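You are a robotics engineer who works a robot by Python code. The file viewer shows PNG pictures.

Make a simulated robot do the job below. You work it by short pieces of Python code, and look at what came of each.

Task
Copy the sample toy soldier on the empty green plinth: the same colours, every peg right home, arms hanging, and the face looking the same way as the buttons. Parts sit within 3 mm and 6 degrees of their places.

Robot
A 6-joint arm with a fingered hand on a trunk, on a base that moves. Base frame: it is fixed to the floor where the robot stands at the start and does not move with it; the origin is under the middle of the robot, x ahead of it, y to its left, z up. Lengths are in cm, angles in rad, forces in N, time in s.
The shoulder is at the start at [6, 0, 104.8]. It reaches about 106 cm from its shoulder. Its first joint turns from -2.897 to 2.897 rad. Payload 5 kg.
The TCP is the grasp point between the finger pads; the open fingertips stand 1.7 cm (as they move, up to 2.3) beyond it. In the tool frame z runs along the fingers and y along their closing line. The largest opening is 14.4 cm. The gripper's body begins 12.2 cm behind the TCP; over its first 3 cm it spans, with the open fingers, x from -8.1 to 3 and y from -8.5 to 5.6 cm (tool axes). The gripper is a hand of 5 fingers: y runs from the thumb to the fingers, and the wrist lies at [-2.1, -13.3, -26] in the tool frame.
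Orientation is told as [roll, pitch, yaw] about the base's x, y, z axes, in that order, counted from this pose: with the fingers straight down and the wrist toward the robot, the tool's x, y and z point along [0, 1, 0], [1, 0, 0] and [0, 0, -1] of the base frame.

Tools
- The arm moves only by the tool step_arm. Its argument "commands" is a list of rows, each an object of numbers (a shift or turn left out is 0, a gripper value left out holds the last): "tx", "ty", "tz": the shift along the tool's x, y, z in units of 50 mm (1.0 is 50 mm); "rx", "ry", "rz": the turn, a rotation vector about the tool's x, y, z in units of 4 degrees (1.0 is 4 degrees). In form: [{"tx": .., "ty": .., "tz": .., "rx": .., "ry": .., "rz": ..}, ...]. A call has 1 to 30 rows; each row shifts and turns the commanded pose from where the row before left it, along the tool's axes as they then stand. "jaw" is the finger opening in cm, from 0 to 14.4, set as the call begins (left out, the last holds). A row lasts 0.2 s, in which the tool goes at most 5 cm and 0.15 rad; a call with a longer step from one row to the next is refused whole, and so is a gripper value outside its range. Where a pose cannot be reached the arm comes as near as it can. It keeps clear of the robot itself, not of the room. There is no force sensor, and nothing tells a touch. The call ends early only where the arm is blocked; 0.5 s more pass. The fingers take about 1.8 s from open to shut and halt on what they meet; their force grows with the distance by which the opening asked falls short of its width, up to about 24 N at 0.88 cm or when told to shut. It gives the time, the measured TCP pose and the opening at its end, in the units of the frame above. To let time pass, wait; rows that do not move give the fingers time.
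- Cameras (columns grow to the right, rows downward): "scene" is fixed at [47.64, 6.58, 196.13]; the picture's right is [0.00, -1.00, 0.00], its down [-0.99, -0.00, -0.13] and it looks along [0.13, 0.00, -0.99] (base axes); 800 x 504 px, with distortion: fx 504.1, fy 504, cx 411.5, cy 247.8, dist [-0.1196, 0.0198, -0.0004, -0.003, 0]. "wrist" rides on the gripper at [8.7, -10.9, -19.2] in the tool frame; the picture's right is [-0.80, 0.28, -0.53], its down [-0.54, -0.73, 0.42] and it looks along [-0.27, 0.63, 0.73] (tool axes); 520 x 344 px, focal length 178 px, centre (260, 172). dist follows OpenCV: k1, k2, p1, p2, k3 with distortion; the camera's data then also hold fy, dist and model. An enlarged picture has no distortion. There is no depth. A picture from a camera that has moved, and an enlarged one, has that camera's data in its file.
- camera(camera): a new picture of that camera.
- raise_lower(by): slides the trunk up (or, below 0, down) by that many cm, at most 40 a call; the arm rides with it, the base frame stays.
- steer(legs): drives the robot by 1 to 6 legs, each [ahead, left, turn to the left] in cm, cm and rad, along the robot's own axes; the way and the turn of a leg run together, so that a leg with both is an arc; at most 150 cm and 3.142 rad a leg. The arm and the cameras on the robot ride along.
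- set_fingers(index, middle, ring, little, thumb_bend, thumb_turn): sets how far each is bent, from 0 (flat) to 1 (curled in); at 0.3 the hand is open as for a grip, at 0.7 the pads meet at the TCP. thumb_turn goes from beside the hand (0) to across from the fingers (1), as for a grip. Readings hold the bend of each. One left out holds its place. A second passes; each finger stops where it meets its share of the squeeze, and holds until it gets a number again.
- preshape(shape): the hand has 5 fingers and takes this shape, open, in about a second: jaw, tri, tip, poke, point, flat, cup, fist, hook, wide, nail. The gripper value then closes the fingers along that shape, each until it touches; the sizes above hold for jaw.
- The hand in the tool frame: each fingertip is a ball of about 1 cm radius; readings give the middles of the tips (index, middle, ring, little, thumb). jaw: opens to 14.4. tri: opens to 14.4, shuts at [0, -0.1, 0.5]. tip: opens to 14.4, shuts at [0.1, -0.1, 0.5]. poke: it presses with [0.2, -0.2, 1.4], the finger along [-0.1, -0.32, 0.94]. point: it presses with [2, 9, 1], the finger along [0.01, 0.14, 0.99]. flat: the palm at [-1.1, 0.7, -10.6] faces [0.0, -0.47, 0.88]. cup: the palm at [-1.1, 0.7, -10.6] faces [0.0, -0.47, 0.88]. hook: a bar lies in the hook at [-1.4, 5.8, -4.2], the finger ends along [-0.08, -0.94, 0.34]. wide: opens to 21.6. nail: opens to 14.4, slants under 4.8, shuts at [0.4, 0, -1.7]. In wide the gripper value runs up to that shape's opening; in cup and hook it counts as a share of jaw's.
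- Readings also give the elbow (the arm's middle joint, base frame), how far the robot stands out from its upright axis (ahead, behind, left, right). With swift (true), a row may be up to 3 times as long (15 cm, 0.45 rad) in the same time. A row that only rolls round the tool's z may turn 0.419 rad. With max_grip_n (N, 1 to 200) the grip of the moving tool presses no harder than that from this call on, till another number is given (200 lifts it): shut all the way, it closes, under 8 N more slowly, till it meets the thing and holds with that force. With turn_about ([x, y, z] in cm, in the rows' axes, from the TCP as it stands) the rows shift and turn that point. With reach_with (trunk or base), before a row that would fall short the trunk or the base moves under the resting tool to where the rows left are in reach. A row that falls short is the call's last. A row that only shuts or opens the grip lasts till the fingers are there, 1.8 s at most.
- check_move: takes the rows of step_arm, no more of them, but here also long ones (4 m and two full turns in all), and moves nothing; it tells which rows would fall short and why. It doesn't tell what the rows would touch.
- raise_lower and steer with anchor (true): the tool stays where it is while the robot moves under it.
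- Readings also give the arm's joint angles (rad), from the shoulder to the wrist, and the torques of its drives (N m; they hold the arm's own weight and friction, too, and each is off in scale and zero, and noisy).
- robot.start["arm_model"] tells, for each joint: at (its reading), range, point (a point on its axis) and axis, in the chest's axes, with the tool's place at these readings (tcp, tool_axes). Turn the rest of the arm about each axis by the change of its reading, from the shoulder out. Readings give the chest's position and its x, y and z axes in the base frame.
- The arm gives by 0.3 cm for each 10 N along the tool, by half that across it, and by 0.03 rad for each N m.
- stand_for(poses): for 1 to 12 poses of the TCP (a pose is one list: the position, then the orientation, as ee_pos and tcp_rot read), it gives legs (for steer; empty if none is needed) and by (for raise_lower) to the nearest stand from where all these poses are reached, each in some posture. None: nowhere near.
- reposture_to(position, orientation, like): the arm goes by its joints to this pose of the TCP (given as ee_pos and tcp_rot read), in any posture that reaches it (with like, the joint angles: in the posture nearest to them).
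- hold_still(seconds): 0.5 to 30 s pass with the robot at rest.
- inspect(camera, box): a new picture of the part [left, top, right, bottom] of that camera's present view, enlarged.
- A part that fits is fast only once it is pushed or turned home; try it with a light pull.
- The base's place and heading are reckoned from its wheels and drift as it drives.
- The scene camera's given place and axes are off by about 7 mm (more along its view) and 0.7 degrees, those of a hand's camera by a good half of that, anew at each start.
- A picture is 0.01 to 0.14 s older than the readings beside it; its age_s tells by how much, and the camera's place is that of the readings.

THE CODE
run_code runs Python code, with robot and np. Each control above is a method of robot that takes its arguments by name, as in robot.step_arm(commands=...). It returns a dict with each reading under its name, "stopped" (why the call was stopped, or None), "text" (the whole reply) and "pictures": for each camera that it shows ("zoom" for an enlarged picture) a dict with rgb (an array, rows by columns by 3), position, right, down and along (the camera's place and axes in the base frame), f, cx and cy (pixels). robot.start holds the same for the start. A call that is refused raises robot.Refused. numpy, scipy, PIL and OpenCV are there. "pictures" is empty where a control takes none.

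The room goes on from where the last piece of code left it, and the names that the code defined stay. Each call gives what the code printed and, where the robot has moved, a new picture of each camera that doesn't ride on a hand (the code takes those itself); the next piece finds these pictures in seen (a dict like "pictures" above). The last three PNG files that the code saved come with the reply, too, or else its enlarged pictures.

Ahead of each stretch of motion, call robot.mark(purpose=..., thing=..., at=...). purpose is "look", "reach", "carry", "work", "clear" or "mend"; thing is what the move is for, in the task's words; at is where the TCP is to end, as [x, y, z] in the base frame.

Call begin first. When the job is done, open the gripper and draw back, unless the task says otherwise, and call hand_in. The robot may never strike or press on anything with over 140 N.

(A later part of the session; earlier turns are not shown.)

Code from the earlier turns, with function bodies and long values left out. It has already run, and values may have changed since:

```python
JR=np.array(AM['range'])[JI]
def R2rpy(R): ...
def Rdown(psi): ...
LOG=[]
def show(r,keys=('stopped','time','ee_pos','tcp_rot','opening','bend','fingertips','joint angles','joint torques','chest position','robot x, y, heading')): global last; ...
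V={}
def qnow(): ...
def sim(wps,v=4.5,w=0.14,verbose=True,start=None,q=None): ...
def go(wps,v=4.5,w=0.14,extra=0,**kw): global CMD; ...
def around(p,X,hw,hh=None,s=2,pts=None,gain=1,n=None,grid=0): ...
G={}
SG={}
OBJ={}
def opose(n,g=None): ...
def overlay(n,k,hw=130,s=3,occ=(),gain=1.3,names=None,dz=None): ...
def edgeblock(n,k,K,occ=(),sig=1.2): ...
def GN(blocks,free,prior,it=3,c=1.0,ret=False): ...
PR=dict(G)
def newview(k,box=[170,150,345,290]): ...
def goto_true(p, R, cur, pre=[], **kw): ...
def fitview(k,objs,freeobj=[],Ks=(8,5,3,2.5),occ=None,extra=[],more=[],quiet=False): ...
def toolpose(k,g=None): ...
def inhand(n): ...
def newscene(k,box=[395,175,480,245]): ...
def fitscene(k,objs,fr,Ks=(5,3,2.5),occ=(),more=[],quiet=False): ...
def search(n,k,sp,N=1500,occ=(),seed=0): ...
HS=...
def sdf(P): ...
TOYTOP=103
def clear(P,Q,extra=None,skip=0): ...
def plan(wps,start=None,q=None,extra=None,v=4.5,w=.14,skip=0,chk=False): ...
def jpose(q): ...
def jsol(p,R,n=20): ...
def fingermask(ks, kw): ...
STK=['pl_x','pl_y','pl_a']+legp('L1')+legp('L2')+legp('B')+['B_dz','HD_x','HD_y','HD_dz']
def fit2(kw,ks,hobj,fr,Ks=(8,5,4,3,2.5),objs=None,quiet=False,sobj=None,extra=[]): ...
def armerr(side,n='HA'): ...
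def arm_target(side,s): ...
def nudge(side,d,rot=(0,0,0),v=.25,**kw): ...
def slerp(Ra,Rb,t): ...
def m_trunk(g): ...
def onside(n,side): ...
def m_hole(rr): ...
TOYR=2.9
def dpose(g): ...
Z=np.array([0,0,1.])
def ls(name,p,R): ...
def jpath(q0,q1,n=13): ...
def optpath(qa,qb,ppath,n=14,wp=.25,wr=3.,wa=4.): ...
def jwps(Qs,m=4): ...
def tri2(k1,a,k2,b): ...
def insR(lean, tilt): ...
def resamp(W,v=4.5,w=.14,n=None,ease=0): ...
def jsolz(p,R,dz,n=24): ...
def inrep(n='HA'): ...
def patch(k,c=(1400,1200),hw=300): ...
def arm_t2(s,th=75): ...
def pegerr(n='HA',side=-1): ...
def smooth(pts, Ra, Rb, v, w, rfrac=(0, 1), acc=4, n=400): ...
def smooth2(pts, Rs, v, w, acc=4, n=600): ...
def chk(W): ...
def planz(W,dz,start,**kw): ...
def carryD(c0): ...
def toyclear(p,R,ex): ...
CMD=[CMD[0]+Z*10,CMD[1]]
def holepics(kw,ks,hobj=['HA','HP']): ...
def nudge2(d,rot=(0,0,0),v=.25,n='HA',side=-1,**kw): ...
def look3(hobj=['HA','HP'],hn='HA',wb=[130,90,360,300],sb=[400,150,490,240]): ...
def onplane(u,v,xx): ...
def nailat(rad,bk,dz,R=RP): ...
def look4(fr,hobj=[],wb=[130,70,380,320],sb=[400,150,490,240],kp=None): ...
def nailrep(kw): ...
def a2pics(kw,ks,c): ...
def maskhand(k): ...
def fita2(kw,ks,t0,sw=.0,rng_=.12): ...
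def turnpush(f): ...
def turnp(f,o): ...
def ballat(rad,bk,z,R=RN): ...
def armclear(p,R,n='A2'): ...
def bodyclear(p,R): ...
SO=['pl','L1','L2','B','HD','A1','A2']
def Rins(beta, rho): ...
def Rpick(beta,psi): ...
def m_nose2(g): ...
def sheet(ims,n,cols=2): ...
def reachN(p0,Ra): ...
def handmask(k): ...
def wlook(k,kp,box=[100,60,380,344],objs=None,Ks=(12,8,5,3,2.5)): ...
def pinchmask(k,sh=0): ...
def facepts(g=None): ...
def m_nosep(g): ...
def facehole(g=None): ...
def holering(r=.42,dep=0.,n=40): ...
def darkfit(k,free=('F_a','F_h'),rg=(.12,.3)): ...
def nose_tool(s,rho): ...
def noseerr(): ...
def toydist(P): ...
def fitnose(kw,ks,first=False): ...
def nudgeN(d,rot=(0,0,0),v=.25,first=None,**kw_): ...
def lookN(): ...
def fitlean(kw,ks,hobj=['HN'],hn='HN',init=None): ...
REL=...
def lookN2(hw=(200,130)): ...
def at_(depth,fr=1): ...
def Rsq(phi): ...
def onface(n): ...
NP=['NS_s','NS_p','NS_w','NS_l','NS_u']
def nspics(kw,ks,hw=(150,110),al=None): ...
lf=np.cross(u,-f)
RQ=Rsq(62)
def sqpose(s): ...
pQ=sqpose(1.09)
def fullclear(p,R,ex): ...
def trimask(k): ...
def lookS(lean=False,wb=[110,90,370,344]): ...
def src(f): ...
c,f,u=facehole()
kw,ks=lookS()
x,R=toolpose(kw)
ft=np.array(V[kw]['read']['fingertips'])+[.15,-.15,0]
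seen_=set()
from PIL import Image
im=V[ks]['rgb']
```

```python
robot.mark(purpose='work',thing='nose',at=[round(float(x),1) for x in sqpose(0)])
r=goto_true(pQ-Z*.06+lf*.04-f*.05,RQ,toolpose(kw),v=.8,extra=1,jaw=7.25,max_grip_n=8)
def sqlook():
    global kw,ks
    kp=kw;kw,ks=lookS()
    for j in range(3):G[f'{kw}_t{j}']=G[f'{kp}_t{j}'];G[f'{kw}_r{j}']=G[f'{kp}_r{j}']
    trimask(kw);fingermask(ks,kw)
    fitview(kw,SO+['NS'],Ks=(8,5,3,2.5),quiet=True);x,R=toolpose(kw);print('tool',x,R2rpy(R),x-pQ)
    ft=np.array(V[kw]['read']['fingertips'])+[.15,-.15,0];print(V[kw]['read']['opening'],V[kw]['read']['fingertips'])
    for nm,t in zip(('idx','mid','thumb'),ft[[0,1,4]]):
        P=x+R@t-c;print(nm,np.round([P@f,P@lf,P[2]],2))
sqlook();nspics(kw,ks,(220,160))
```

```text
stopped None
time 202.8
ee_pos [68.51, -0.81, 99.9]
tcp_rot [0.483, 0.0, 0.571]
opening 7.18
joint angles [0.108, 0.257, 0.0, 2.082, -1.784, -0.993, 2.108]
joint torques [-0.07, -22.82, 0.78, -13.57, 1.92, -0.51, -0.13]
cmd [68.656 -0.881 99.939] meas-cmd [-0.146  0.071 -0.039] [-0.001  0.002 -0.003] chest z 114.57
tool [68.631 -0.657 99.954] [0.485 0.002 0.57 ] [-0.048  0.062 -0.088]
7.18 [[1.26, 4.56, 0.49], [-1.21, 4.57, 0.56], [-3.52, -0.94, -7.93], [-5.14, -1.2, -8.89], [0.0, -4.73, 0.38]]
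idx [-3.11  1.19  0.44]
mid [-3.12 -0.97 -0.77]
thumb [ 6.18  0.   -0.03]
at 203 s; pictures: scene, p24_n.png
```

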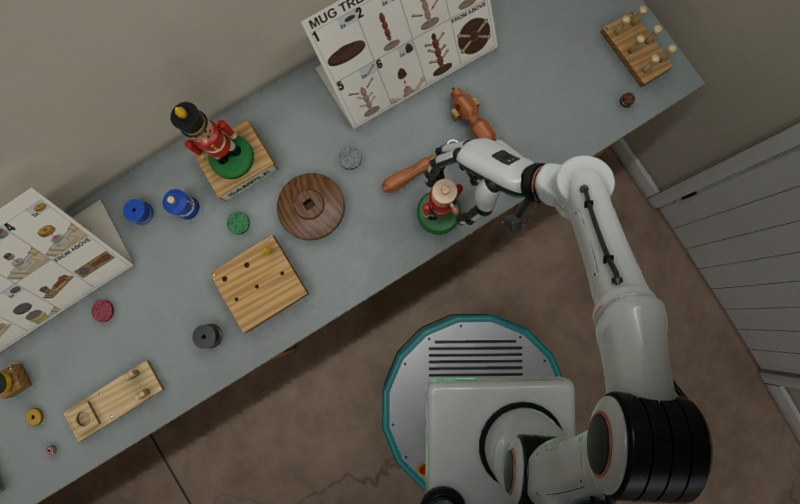

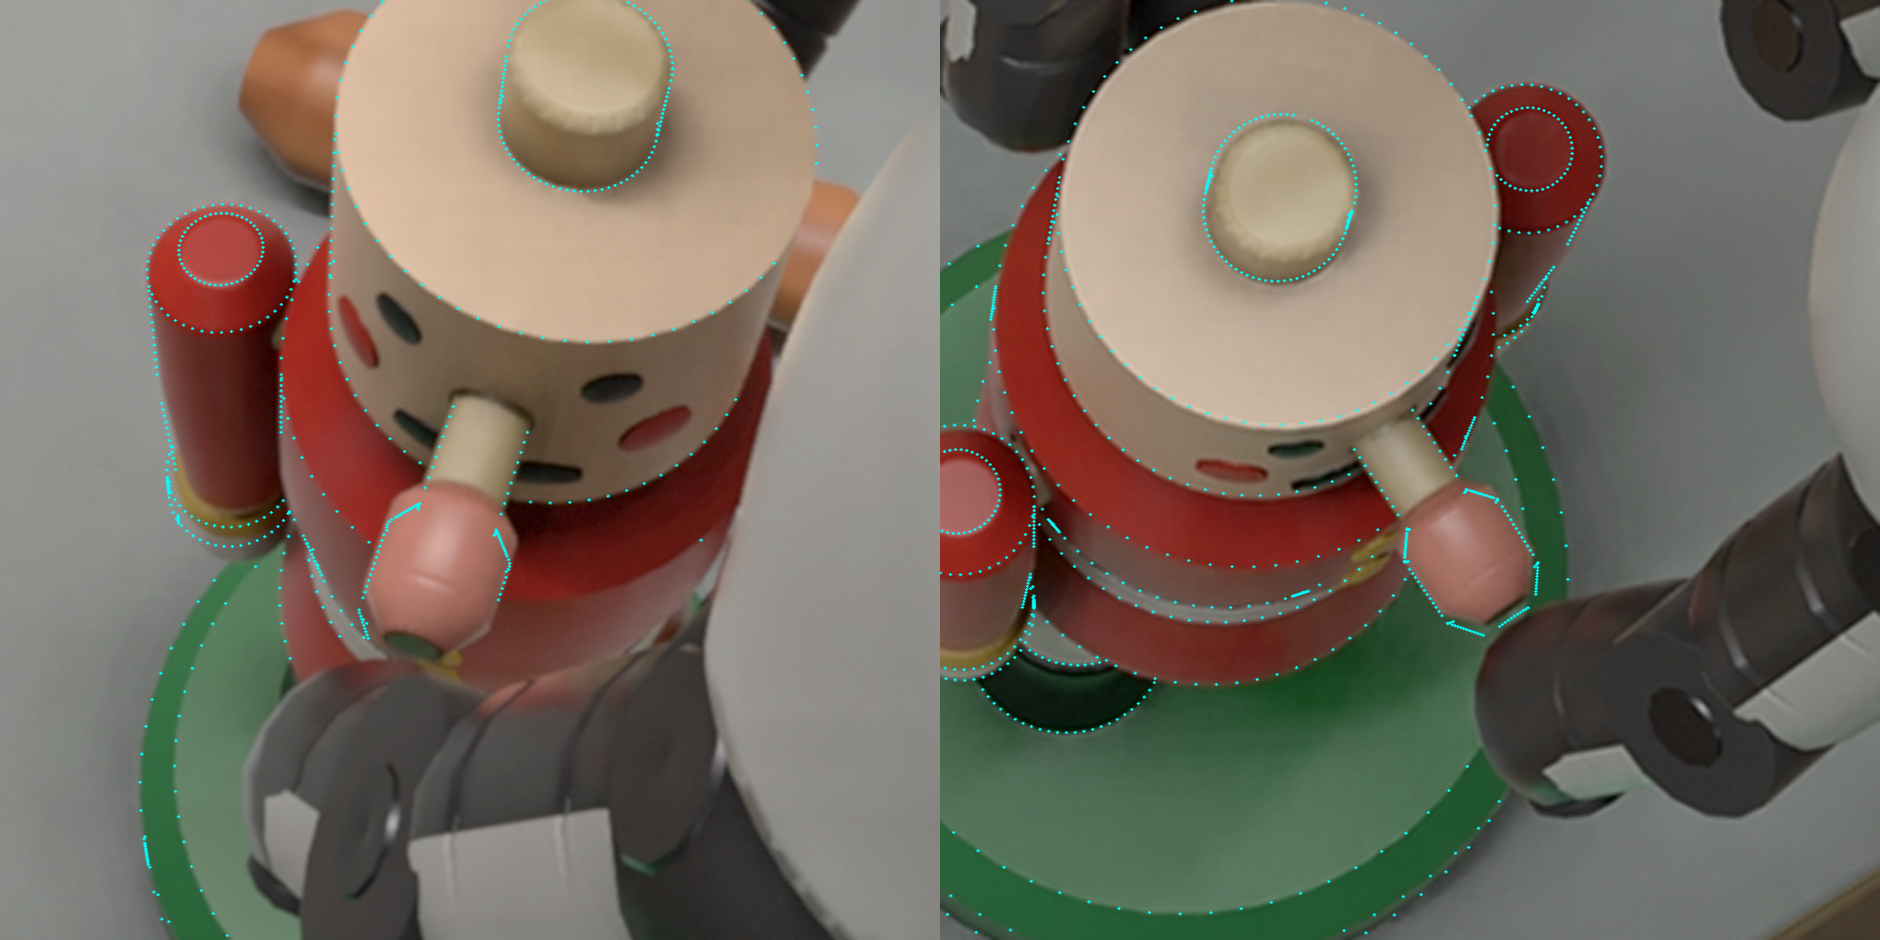

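```python
r=go([(CMD[0]-f*.3+Z*.02,CMD[1])],v=.8,extra=1,jaw=6.6,max_grip_n=8)
sqlook()
def nsfit(s0):
    best=None
    for s in s0:
        G['NS_s']=PR['NS_s']=s;G['NS_p']=PR['NS_p']=-.01
        for K in (8,5,3):
            EB=[b for b in(edgeblock('NS',kw,K,SO+['NS']),edgeblock('NS',ks,K,SO+['NS'],sig=.8)) if b];GN(EB,NP,PR,it=3,c=max(.6,K/4))
        sc=sum((np.abs(b(G))*b.sig<.8).sum() for b in EB)
        if best is None or sc>best[0]:best=(sc,[G[a] for a in NP])
    for a,v in zip(NP,best[1]):G[a]=v
    print(best[0],np.array(best[1]))
print({a:SG[a] for a in NP})
nsfit([0,.15,.3,.45,.6,.75]);nspics(kw,ks,(220,160))
```

```text
stopped None
time 203.9
ee_pos [68.72, -0.52, 99.97]
tcp_rot [0.483, 0.0, 0.571]
opening 6.54
joint angles [0.103, 0.26, 0.0, 2.073, -1.785, -0.991, 2.112]
joint torques [-0.12, -23.93, 1.3, -13.43, 1.93, -0.39, -0.16]
cmd [68.909 -0.719 99.959] meas-cmd [-0.189  0.199  0.011] [-0.001  0.002 -0.003] chest z 114.57
tool [68.861 -0.511 99.988] [0.484 0.001 0.571] [ 0.182  0.207 -0.053]
6.54 [[1.17, 4.36, 0.55], [-1.3, 4.34, 0.61], [-3.49, -0.97, -7.96], [-5.11, -1.16, -8.77], [0.05, -4.16, 0.46]]
idx [-3.18  1.13  0.38]
mid [-3.16 -1.02 -0.82]
thumb [ 5.34  0.08 -0.05]
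{'NS_s': 0.5, 'NS_p': 0.08, 'NS_w': 0.05, 'NS_l': 0.05, 'NS_u': 0.03}
170 [0.31  0.066 0.003 0.006 0.033]
at 204 s; pictures: scene, p25_n.png
```

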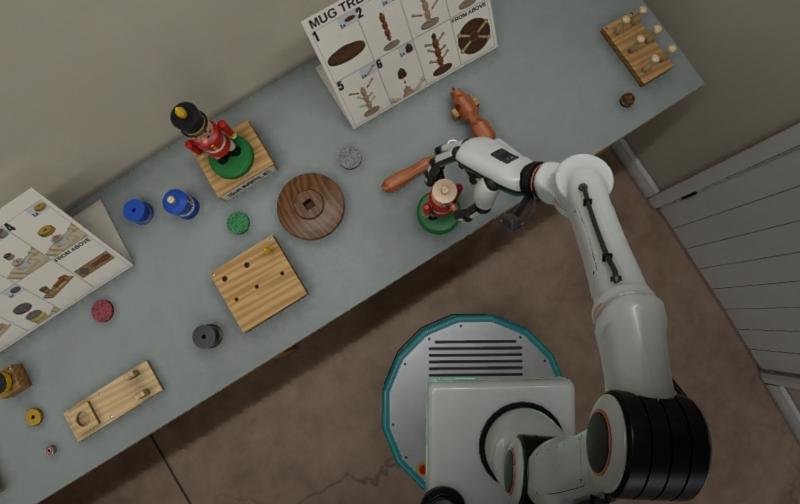

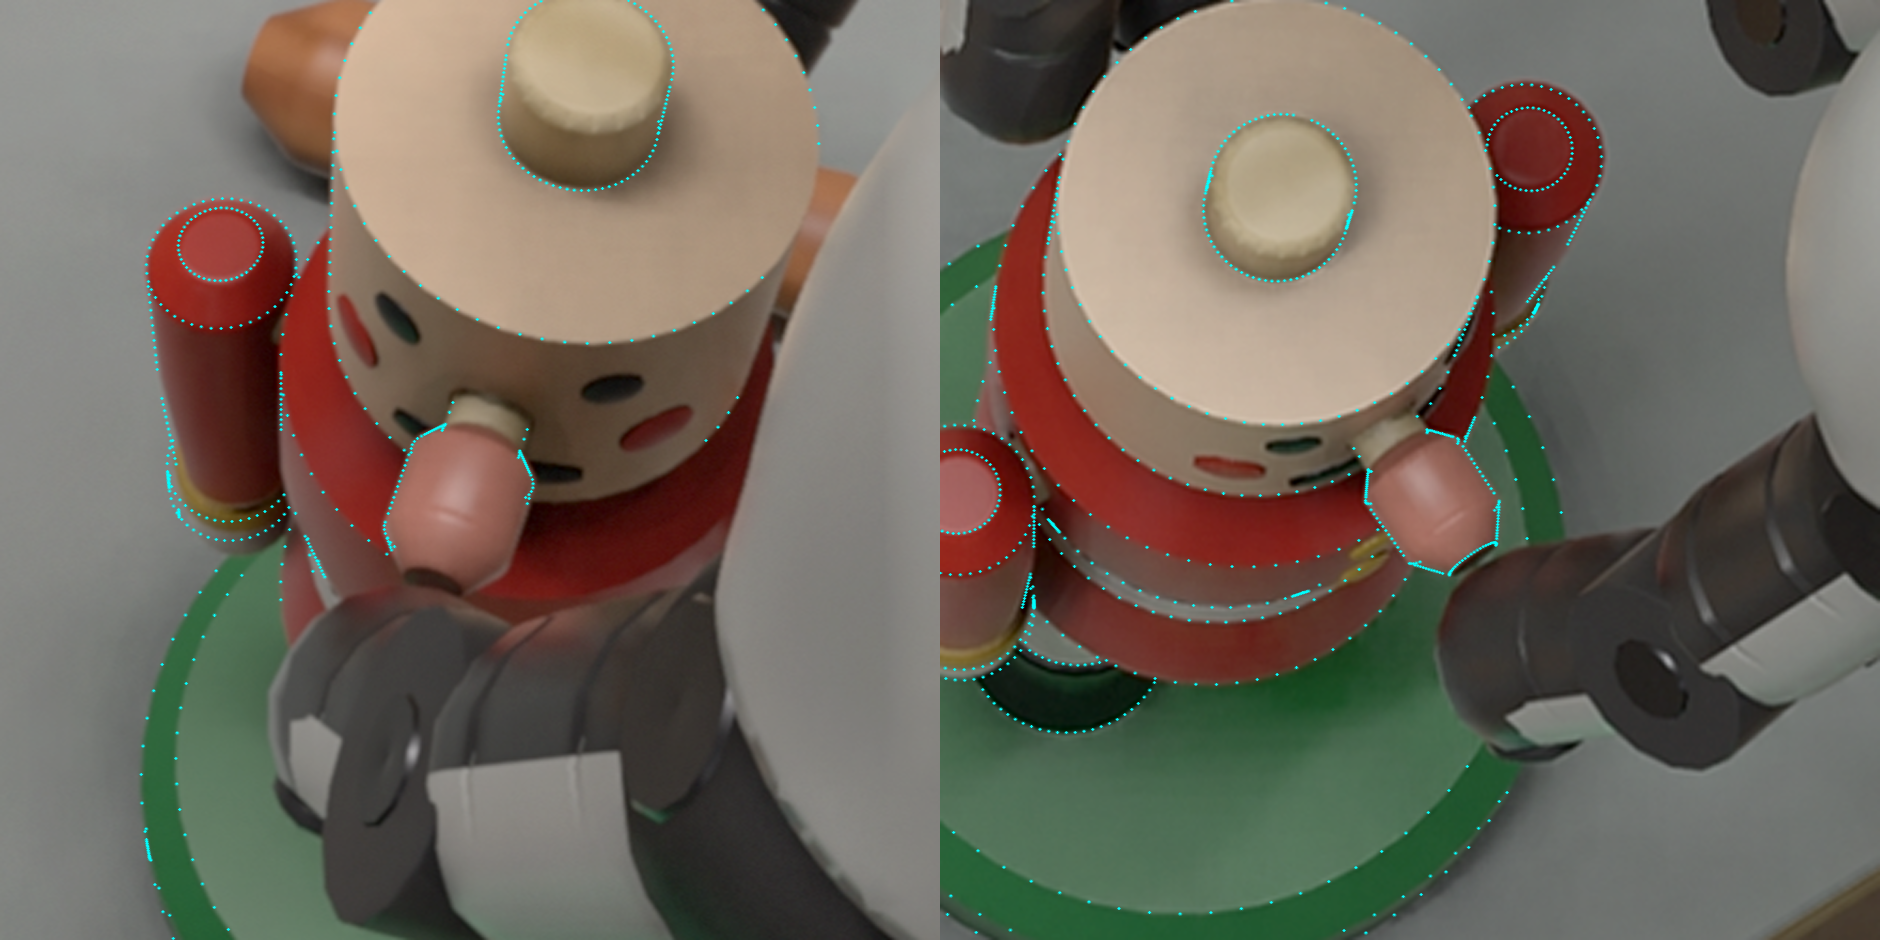

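```python
r=go([(CMD[0]-f*.12,CMD[1])],v=.8,extra=2,jaw=5.4,max_grip_n=10)
sqlook();nsfit([-.15,0,.15,.3]);nspics(kw,ks,(220,160))
```

```text
stopped None
time 205.0
ee_pos [68.85, -0.39, 99.93]
tcp_rot [0.483, 0.0, 0.571]
opening 5.74
joint angles [0.103, 0.264, 0.0, 2.072, -1.784, -0.991, 2.112]
joint torques [0.08, -23.54, 1.53, -13.68, 1.56, -0.42, -0.06]
cmd [69.01  -0.654 99.959] meas-cmd [-0.16   0.264 -0.029] [-0.001  0.002 -0.003] chest z 114.57
tool [69.062 -0.378 99.95 ] [0.483 0.009 0.573] [ 0.383  0.34  -0.092]
5.74 [[1.22, 3.95, 0.46], [-1.24, 3.92, 0.5], [-3.46, -0.95, -8.51], [-5.09, -1.06, -9.3], [-0.03, -3.97, 0.37]]
idx [-3.01  1.15  0.42]
mid [-2.98 -1.01 -0.76]
thumb [ 4.91 -0.03 -0.02]
116 [ 0.148  0.196  0.002  0.003 -0.02 ]
at 205 s; pictures: scene, p26_n.png
```

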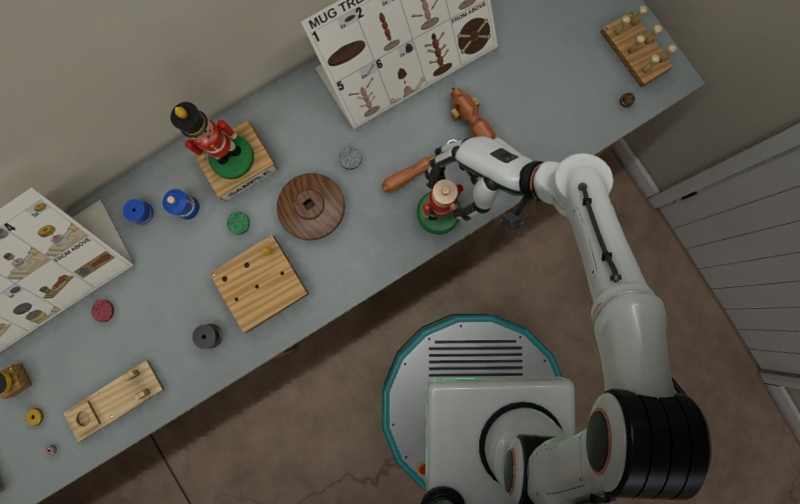

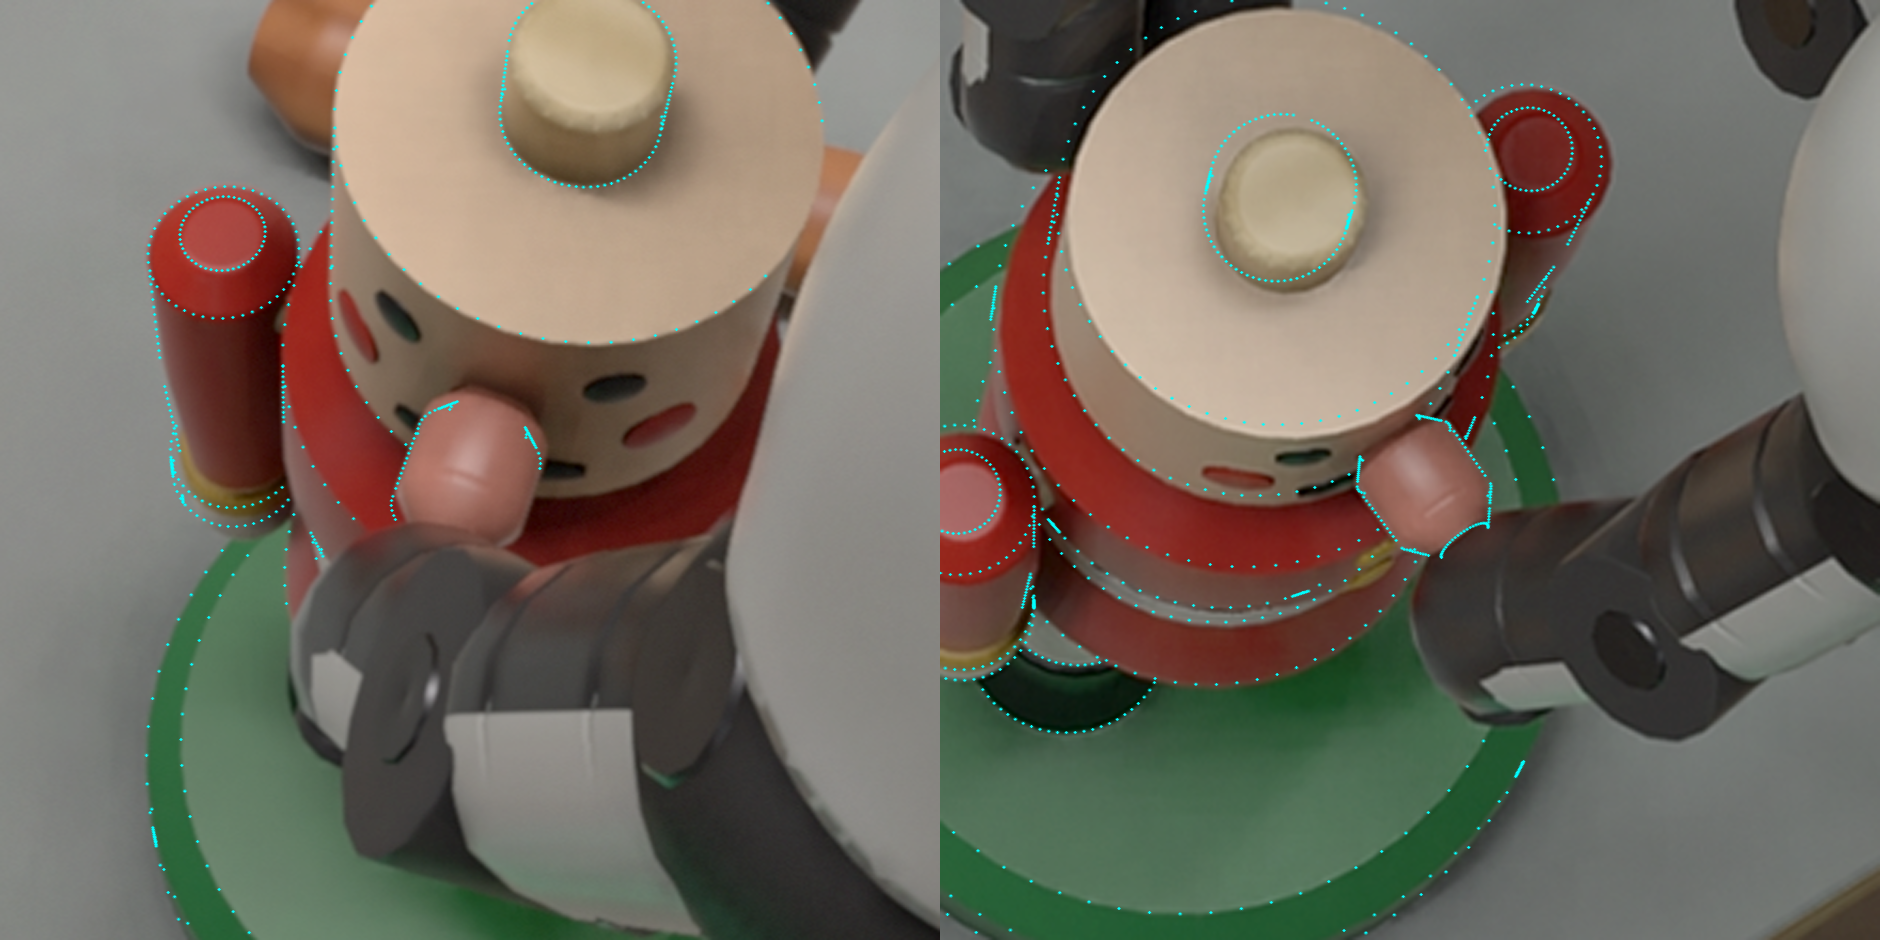

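```python
print(REL.keys());
saveG={a:G[a] for a in REL}
for a in NP:PR[a]=0.
G['NS_s']=0.;G['NS_p']=0.;G['NS_u']=0.
print(STK)
```

```text
dict_keys(['pl_x', 'pl_y', 'pl_a', 'B_x', 'B_y', 'B_tx', 'B_ty', 'B_dz', 'HD_x', 'HD_y', 'HD_dz', 'HD_tx', 'HD_ty'])
['pl_x', 'pl_y', 'pl_a', 'L1_x', 'L1_y', 'L1_tx', 'L1_ty', 'L2_x', 'L2_y', 'L2_tx', 'L2_ty', 'B_x', 'B_y', 'B_tx', 'B_ty', 'B_dz', 'HD_x', 'HD_y', 'HD_dz']
at 205 s; pictures: none, as the robot has not moved
```

```python
a=robot.inspect(camera='scene',box=[160,90,260,190])['pictures']['zoom']['rgb']
b=robot.inspect(camera='scene',box=[180,310,235,365])['pictures']['zoom']['rgb']
w=robot.camera(camera='wrist')['pictures']['wrist']['rgb']
d=robot.inspect(camera='wrist',box=[160,20,260,120])['pictures']['zoom']['rgb']
def gi(a,g=1.6,s=640):return Image.fromarray(np.clip((a/255.)**.75*255*g/1.3,0,255).astype(np.uint8)).resize((s*a.shape[1]//a.shape[0],s))
ims=[gi(a),gi(b),gi(d)]
W_=sum(i.width for i in ims);S=Image.new('RGB',(W_,640));x_=0
for i in ims:S.paste(i,(x_,0));x_+=i.width
S.thumbnail((1990,1990));S.save('hatcmp.png');Image.fromarray(w).resize((1040,688)).save('wfull.png')
```

```text
at 205 s; pictures: hatcmp.png, wfull.png
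```

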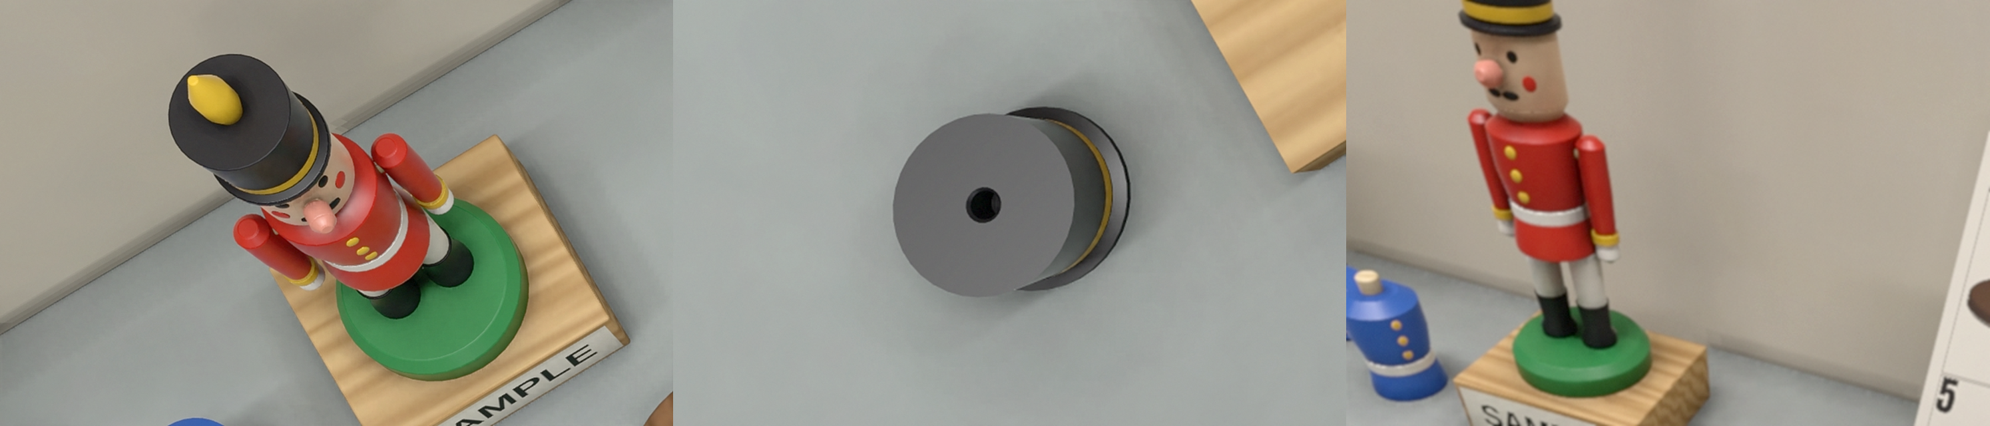

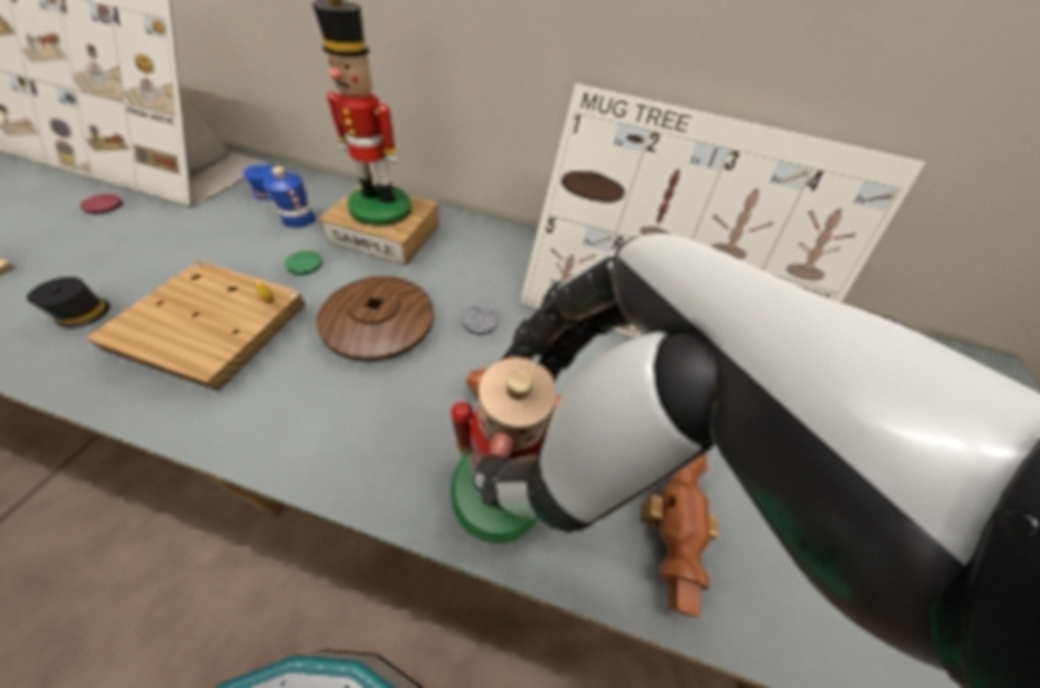

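```python
for a in STK:PR[a]=G[a]
saveS={a:G[a] for a in STK+['HD_tx','HD_ty']}
SG['NS_p']=.01
sd=fit2(kw,ks,['NS'],STK+NP,Ks=(12,8,5,4,3,2.5),quiet=True);print({a:round(float(G[a]),3) for a in STK+NP})
nspics(kw,ks,(220,160))
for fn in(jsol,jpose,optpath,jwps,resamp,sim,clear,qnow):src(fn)
print([k for k in OBJ]);print(TOYTOP,TOYR)
for n in OBJ:
    if 'Rh' in OBJ[n]:print(n,inhand(n)[0])
```

```text
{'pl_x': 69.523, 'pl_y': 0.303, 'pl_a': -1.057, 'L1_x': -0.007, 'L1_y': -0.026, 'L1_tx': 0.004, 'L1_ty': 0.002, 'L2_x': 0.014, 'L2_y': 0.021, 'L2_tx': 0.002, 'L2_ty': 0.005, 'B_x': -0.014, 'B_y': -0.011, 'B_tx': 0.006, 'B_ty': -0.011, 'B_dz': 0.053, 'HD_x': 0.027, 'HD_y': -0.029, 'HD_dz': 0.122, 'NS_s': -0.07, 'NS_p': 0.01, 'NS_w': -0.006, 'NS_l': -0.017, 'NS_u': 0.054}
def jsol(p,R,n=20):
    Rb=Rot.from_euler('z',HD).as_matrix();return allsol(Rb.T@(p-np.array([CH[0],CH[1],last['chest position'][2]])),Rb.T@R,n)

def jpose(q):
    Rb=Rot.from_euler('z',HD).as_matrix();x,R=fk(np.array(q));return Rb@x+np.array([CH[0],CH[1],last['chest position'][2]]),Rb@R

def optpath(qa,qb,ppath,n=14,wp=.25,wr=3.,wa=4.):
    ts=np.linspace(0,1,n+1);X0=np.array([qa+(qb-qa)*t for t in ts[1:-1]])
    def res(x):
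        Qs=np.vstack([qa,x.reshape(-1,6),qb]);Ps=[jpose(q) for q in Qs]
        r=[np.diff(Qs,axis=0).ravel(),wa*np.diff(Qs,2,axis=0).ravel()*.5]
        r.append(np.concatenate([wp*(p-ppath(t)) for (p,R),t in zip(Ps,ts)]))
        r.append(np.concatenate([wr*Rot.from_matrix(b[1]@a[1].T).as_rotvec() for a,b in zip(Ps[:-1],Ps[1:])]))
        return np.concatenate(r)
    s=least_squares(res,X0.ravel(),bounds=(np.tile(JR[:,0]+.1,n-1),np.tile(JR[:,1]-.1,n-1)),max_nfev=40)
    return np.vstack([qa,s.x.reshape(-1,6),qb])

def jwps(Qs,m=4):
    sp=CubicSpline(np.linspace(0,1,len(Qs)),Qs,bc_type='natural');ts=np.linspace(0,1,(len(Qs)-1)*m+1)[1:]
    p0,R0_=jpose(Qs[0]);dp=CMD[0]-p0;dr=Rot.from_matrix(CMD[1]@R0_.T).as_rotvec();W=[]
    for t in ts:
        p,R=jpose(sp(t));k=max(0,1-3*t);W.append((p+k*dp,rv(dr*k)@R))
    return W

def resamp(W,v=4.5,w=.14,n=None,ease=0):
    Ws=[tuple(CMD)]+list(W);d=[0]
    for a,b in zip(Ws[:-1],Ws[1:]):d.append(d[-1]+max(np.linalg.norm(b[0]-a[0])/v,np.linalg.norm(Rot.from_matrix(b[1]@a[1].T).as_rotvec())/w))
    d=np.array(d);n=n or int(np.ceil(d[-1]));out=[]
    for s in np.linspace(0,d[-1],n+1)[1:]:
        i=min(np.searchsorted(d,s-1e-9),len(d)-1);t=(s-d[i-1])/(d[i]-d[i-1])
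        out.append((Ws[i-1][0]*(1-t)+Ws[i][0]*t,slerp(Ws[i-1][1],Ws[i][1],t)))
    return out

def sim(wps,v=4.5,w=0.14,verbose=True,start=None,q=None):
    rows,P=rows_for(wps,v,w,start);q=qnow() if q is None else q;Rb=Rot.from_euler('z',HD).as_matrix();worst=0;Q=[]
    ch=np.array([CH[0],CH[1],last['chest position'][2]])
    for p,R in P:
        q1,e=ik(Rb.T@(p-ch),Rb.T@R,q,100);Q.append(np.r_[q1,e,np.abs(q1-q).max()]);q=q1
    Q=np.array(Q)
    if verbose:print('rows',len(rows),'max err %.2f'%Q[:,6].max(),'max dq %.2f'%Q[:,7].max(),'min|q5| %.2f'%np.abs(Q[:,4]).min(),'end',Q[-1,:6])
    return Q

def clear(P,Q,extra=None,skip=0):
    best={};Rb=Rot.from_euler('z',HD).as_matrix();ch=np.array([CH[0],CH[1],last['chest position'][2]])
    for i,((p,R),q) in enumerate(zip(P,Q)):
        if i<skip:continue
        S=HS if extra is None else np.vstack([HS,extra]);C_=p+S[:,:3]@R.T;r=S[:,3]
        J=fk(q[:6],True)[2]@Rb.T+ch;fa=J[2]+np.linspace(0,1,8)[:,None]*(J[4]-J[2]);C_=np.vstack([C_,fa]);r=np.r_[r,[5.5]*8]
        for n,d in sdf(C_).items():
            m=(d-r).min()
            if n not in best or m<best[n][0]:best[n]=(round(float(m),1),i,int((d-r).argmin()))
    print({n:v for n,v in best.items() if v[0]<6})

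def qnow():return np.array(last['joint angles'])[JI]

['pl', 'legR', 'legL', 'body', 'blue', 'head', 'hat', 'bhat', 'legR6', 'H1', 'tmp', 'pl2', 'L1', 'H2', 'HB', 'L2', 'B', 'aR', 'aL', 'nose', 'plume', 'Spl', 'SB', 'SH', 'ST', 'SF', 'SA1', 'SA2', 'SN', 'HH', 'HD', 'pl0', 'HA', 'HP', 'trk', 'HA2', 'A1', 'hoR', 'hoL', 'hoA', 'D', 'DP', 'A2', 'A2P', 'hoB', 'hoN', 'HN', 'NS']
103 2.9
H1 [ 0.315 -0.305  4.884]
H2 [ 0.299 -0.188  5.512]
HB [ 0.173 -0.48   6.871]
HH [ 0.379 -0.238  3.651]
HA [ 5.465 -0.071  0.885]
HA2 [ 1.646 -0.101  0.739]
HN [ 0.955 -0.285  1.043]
at 205 s; pictures: p27_n.png
```

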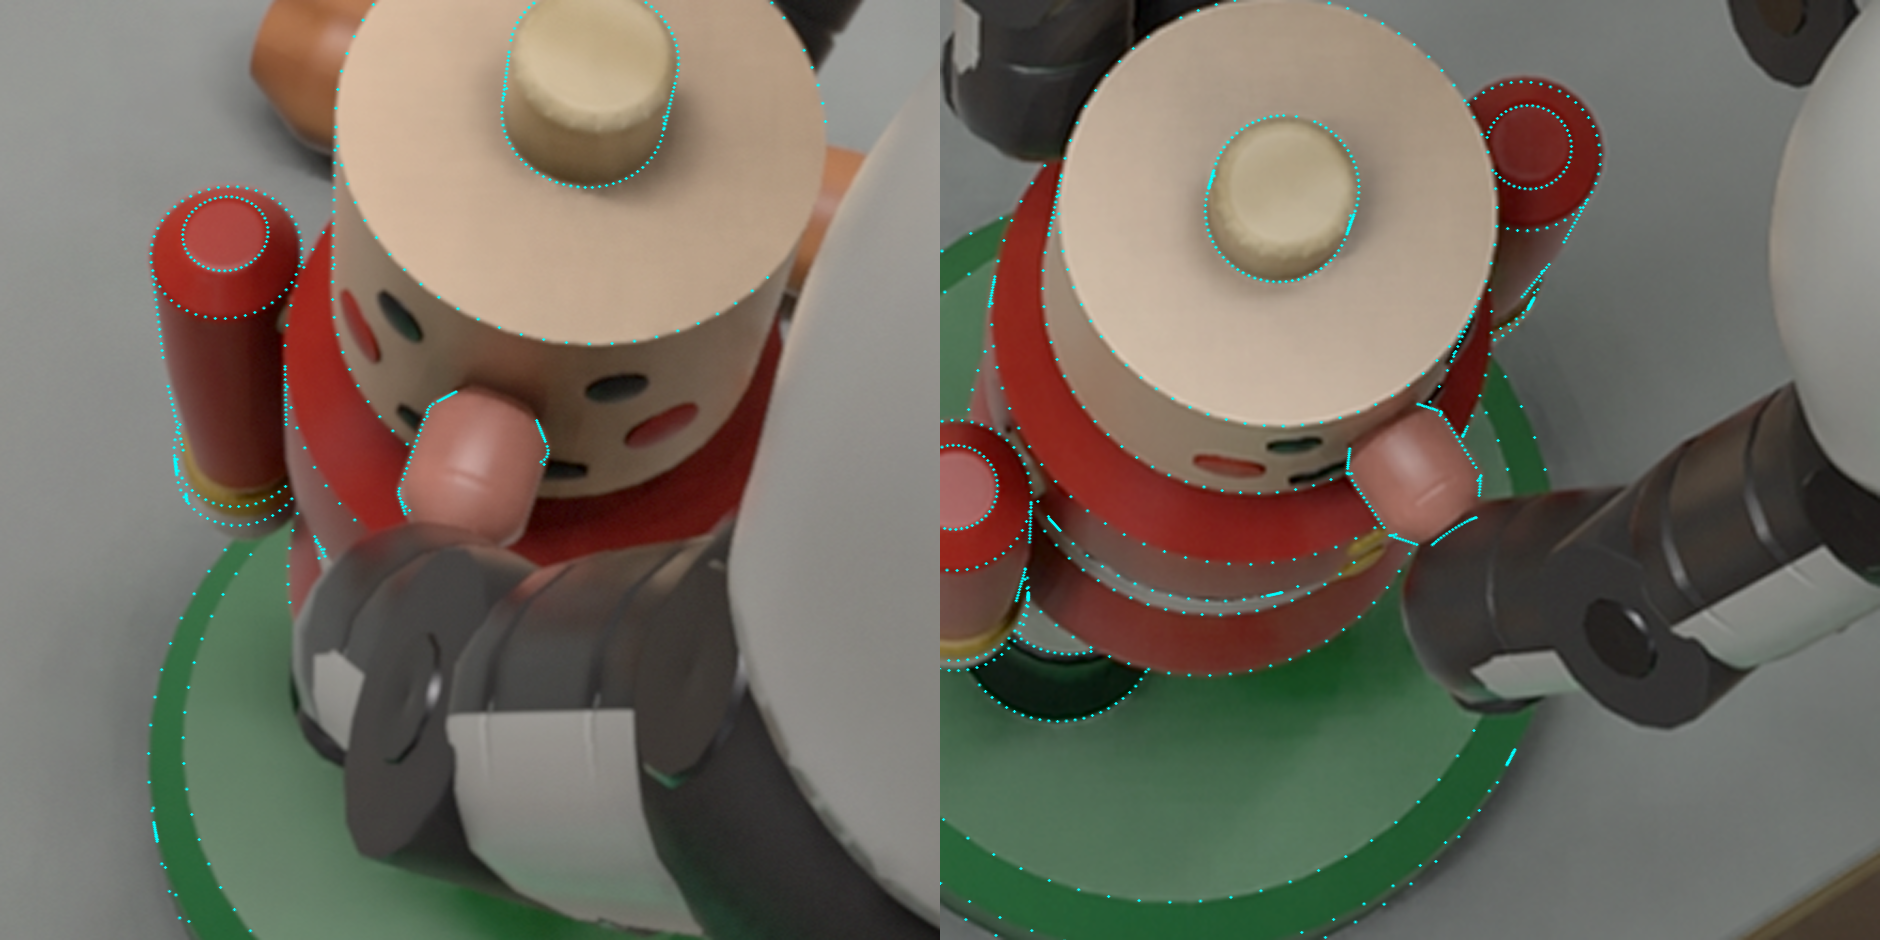

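```python
print(JR.T,qnow())
hat0=opose('hat')[0];top0=opose('HD')[0]+Z*G['h_h']
def flipsol(p,R,near):
    S=[np.array(q) for q in jsol(p,R,30) if q[4]<0 and q[2]>0]
    return min(S,key=lambda q:np.abs(q-near).sum()) if S else None
for ps in(75,90,105,123,140,160):
    print('pick',ps,flipsol(hat0+Z*2.9,Rdown(ps),qnow()),'plume',flipsol(opose('plume')[0]+Z*1.9,Rdown(ps),qnow()))
for ps in(32,45,60,75,90,105):
    print('place',ps,flipsol(top0+Z*2.9,Rdown(ps),qnow()),'plume',flipsol(top0+Z*6.1,Rdown(ps),qnow()))
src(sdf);print(HS)
```

```text
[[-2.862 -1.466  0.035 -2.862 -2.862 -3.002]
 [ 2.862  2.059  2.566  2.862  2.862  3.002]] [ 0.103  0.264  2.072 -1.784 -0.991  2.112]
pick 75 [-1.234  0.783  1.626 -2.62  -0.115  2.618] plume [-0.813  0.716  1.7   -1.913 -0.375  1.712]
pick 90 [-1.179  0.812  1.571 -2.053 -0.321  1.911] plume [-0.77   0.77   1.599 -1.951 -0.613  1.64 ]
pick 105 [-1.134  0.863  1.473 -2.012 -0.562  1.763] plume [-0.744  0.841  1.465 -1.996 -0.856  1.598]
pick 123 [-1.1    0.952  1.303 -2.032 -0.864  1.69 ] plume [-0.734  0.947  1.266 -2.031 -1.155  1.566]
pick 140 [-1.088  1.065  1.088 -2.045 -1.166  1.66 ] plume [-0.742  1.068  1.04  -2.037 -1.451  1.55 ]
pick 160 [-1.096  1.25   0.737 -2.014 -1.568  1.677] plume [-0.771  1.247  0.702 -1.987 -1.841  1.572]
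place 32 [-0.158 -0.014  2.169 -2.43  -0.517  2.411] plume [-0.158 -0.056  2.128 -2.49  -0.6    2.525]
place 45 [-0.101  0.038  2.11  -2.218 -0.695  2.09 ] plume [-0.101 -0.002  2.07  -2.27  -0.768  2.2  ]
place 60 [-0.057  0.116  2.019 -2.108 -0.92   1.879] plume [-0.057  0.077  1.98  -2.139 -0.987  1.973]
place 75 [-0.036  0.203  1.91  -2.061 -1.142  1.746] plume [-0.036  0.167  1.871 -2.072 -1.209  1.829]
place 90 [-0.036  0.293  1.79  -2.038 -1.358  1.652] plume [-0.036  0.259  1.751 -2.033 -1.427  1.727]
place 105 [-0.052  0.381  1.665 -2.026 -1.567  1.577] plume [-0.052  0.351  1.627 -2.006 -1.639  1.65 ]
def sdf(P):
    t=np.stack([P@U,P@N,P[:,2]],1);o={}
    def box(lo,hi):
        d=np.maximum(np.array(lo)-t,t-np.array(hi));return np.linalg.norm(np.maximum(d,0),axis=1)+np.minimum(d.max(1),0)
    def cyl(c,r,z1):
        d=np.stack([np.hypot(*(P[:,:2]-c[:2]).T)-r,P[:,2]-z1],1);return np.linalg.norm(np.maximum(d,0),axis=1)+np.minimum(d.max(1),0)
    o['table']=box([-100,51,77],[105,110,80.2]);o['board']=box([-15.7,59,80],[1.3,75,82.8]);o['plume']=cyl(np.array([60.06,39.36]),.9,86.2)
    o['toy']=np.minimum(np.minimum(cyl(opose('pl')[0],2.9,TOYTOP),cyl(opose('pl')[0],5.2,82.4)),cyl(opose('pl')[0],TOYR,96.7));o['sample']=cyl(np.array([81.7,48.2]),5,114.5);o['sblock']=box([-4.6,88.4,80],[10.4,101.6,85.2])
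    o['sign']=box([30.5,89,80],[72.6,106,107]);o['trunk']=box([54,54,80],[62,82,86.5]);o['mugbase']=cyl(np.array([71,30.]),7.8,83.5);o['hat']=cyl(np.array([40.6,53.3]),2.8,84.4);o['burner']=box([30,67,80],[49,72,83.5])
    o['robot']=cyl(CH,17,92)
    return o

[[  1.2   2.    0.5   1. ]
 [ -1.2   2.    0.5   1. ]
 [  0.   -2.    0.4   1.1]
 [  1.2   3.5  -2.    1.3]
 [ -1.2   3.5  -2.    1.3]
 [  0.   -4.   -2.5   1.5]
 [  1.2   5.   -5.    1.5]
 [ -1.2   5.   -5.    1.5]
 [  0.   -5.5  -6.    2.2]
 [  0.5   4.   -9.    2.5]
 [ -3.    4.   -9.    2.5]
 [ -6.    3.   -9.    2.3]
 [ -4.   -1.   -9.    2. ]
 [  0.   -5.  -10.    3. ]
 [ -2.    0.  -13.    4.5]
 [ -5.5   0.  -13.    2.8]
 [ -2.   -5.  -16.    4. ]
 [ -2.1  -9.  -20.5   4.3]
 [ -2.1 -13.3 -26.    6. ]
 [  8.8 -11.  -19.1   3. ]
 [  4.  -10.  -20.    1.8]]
at 205 s; pictures: none, as the robot has not moved
```

```python
RHp=Rdown(105);cH=np.array([.2,-.1,2.9])   # hat base centre in the tool frame when gripped
pHp=hat0-RHp@cH;print(pHp)
p0_,R0_=CMD
pts=[p0_,p0_+Z*3.2,p0_+Z*6.6+lf*3.5,np.array([57,24,105.5]),pHp+np.array([2.5,-4.5,14.5]),pHp+Z*7.5,pHp+Z*3.9]
Rs=[R0_,R0_,slerp(R0_,RHp,.1),slerp(R0_,RHp,.55),slerp(R0_,RHp,.97),RHp,RHp]
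W=smooth2(pts,Rs,4.4,.14,acc=3);print(len(W))
ex=np.array([[1.35,4.6,.5,.95],[-1.1,4.6,.5,.95],[.15,-5.1,.4,1.1],[1.35,4.6,1.1,.6],[-1.1,4.6,1.1,.6],[.15,-5.1,1.1,.6]])
for p_,R_ in W[:7]:print(np.round(p_,1),np.round(toyclear(p_,R_,np.vstack([ex,HS[9:]])).min(),2))
Q=plan(W,v=4.9,w=.149,extra=ex,skip=4);print(Q[:,4].round(2));chk(W)
Q=plan([(pHp,RHp)],start=W[-1],q=Q[-1,:6],extra=ex)
```

```text
[40.88  53.532 83.016]
21
[ 69.1  -0.7 101. ] 0.41
[ 69.   -0.7 103.1] 0.63
[ 68.1   0.8 105.6] 2.37
[ 66.2   3.9 107.2] 5.27
[ 64.3   7.6 107.9] 7.88
[ 62.5  11.4 107.8] 10.17
[ 60.9  15.2 107.3] 12.85
rows 21 max err 0.00 max dq 0.10 min|q5| 0.61 end [-1.133  0.799  1.474 -2.092 -0.606  1.879]
{'table': (5.0, 20, 25), 'board': (3.4, 20, 26), 'hat': (1.0, 20, 1)}
[-1.01 -1.04 -1.08 -1.11 -1.1  -1.07 -1.03 -0.98 -0.93 -0.89 -0.86 -0.84 -0.83 -0.81 -0.78 -0.76 -0.72 -0.68 -0.64 -0.62 -0.61]
every row is in reach
fingertips at the last pose, as now bent (base frame): [[38.7, 57.0, 86.4], [41.0, 57.7, 86.4], [44.5, 53.5, 95.4], [46.0, 53.9, 96.2], [41.9, 49.8, 86.5]]
rows 1 max err 0.00 max dq 0.11 min|q5| 0.57 end [-1.133  0.868  1.464 -2.018 -0.565  1.771]
{'table': (1.1, 0, 24), 'board': (1.6, 0, 23), 'hat': (-2.0, 0, 2)}
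at 205 s; pictures: scene
```

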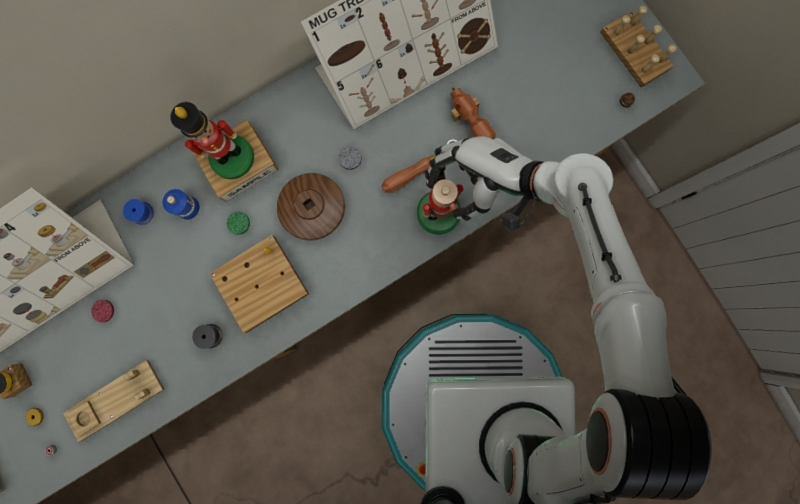

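```python
pc=CMD[0]+Z*3.8
robot.mark(purpose='clear',thing='nose',at=[round(float(x),1) for x in pc])
r=go([(CMD[0],CMD[1]),(CMD[0]+Z*1.3,CMD[1]),(pc,CMD[1])],v=4.9,w=.149,jaw=7.7)
for a,v in saveS.items():G[a]=PR[a]=v
kp=kw;kw,ks=lookS()
for j in range(3):G[f'{kw}_t{j}']=G[f'w82_t{j}'];G[f'{kw}_r{j}']=G[f'w82_r{j}']
trimask(kw);fitview(kw,SO,Ks=(12,8,5,3),quiet=True,occ=SO+['NS'])
SG['NS_p']=.03;G['NS_u']=0
sd=fit2(kw,ks,['NS'],STK+NP,Ks=(8,5,4,3,2.5),quiet=True);print({a:round(float(G[a]),3) for a in STK+NP})
nspics(kw,ks,(220,160))
```

```text
stopped None
time 207.3
ee_pos [68.97, -0.44, 103.93]
tcp_rot [0.482, 0.0, 0.571]
opening 7.6
joint angles [0.098, 0.195, 0.0, 2.046, -1.836, -1.042, 2.238]
joint torques [0.25, -22.94, 1.37, -15.13, 2.07, -0.14, -0.2]
cmd [ 69.01   -0.654 103.759] meas-cmd [-0.04   0.214  0.171] [-0.002  0.001 -0.003] chest z 114.57
{'pl_x': 69.523, 'pl_y': 0.303, 'pl_a': -1.052, 'L1_x': -0.009, 'L1_y': -0.019, 'L1_tx': 0.005, 'L1_ty': 0.004, 'L2_x': 0.014, 'L2_y': 0.021, 'L2_tx': 0.002, 'L2_ty': 0.005, 'B_x': 0.016, 'B_y': 0.006, 'B_tx': 0.001, 'B_ty': -0.003, 'B_dz': 0.025, 'HD_x': 0.029, 'HD_y': -0.018, 'HD_dz': 0.1, 'NS_s': -0.033, 'NS_p': 0.06, 'NS_w': 0.023, 'NS_l': -0.001, 'NS_u': 0.008}
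at 207 s; pictures: scene, p28_n.png
```

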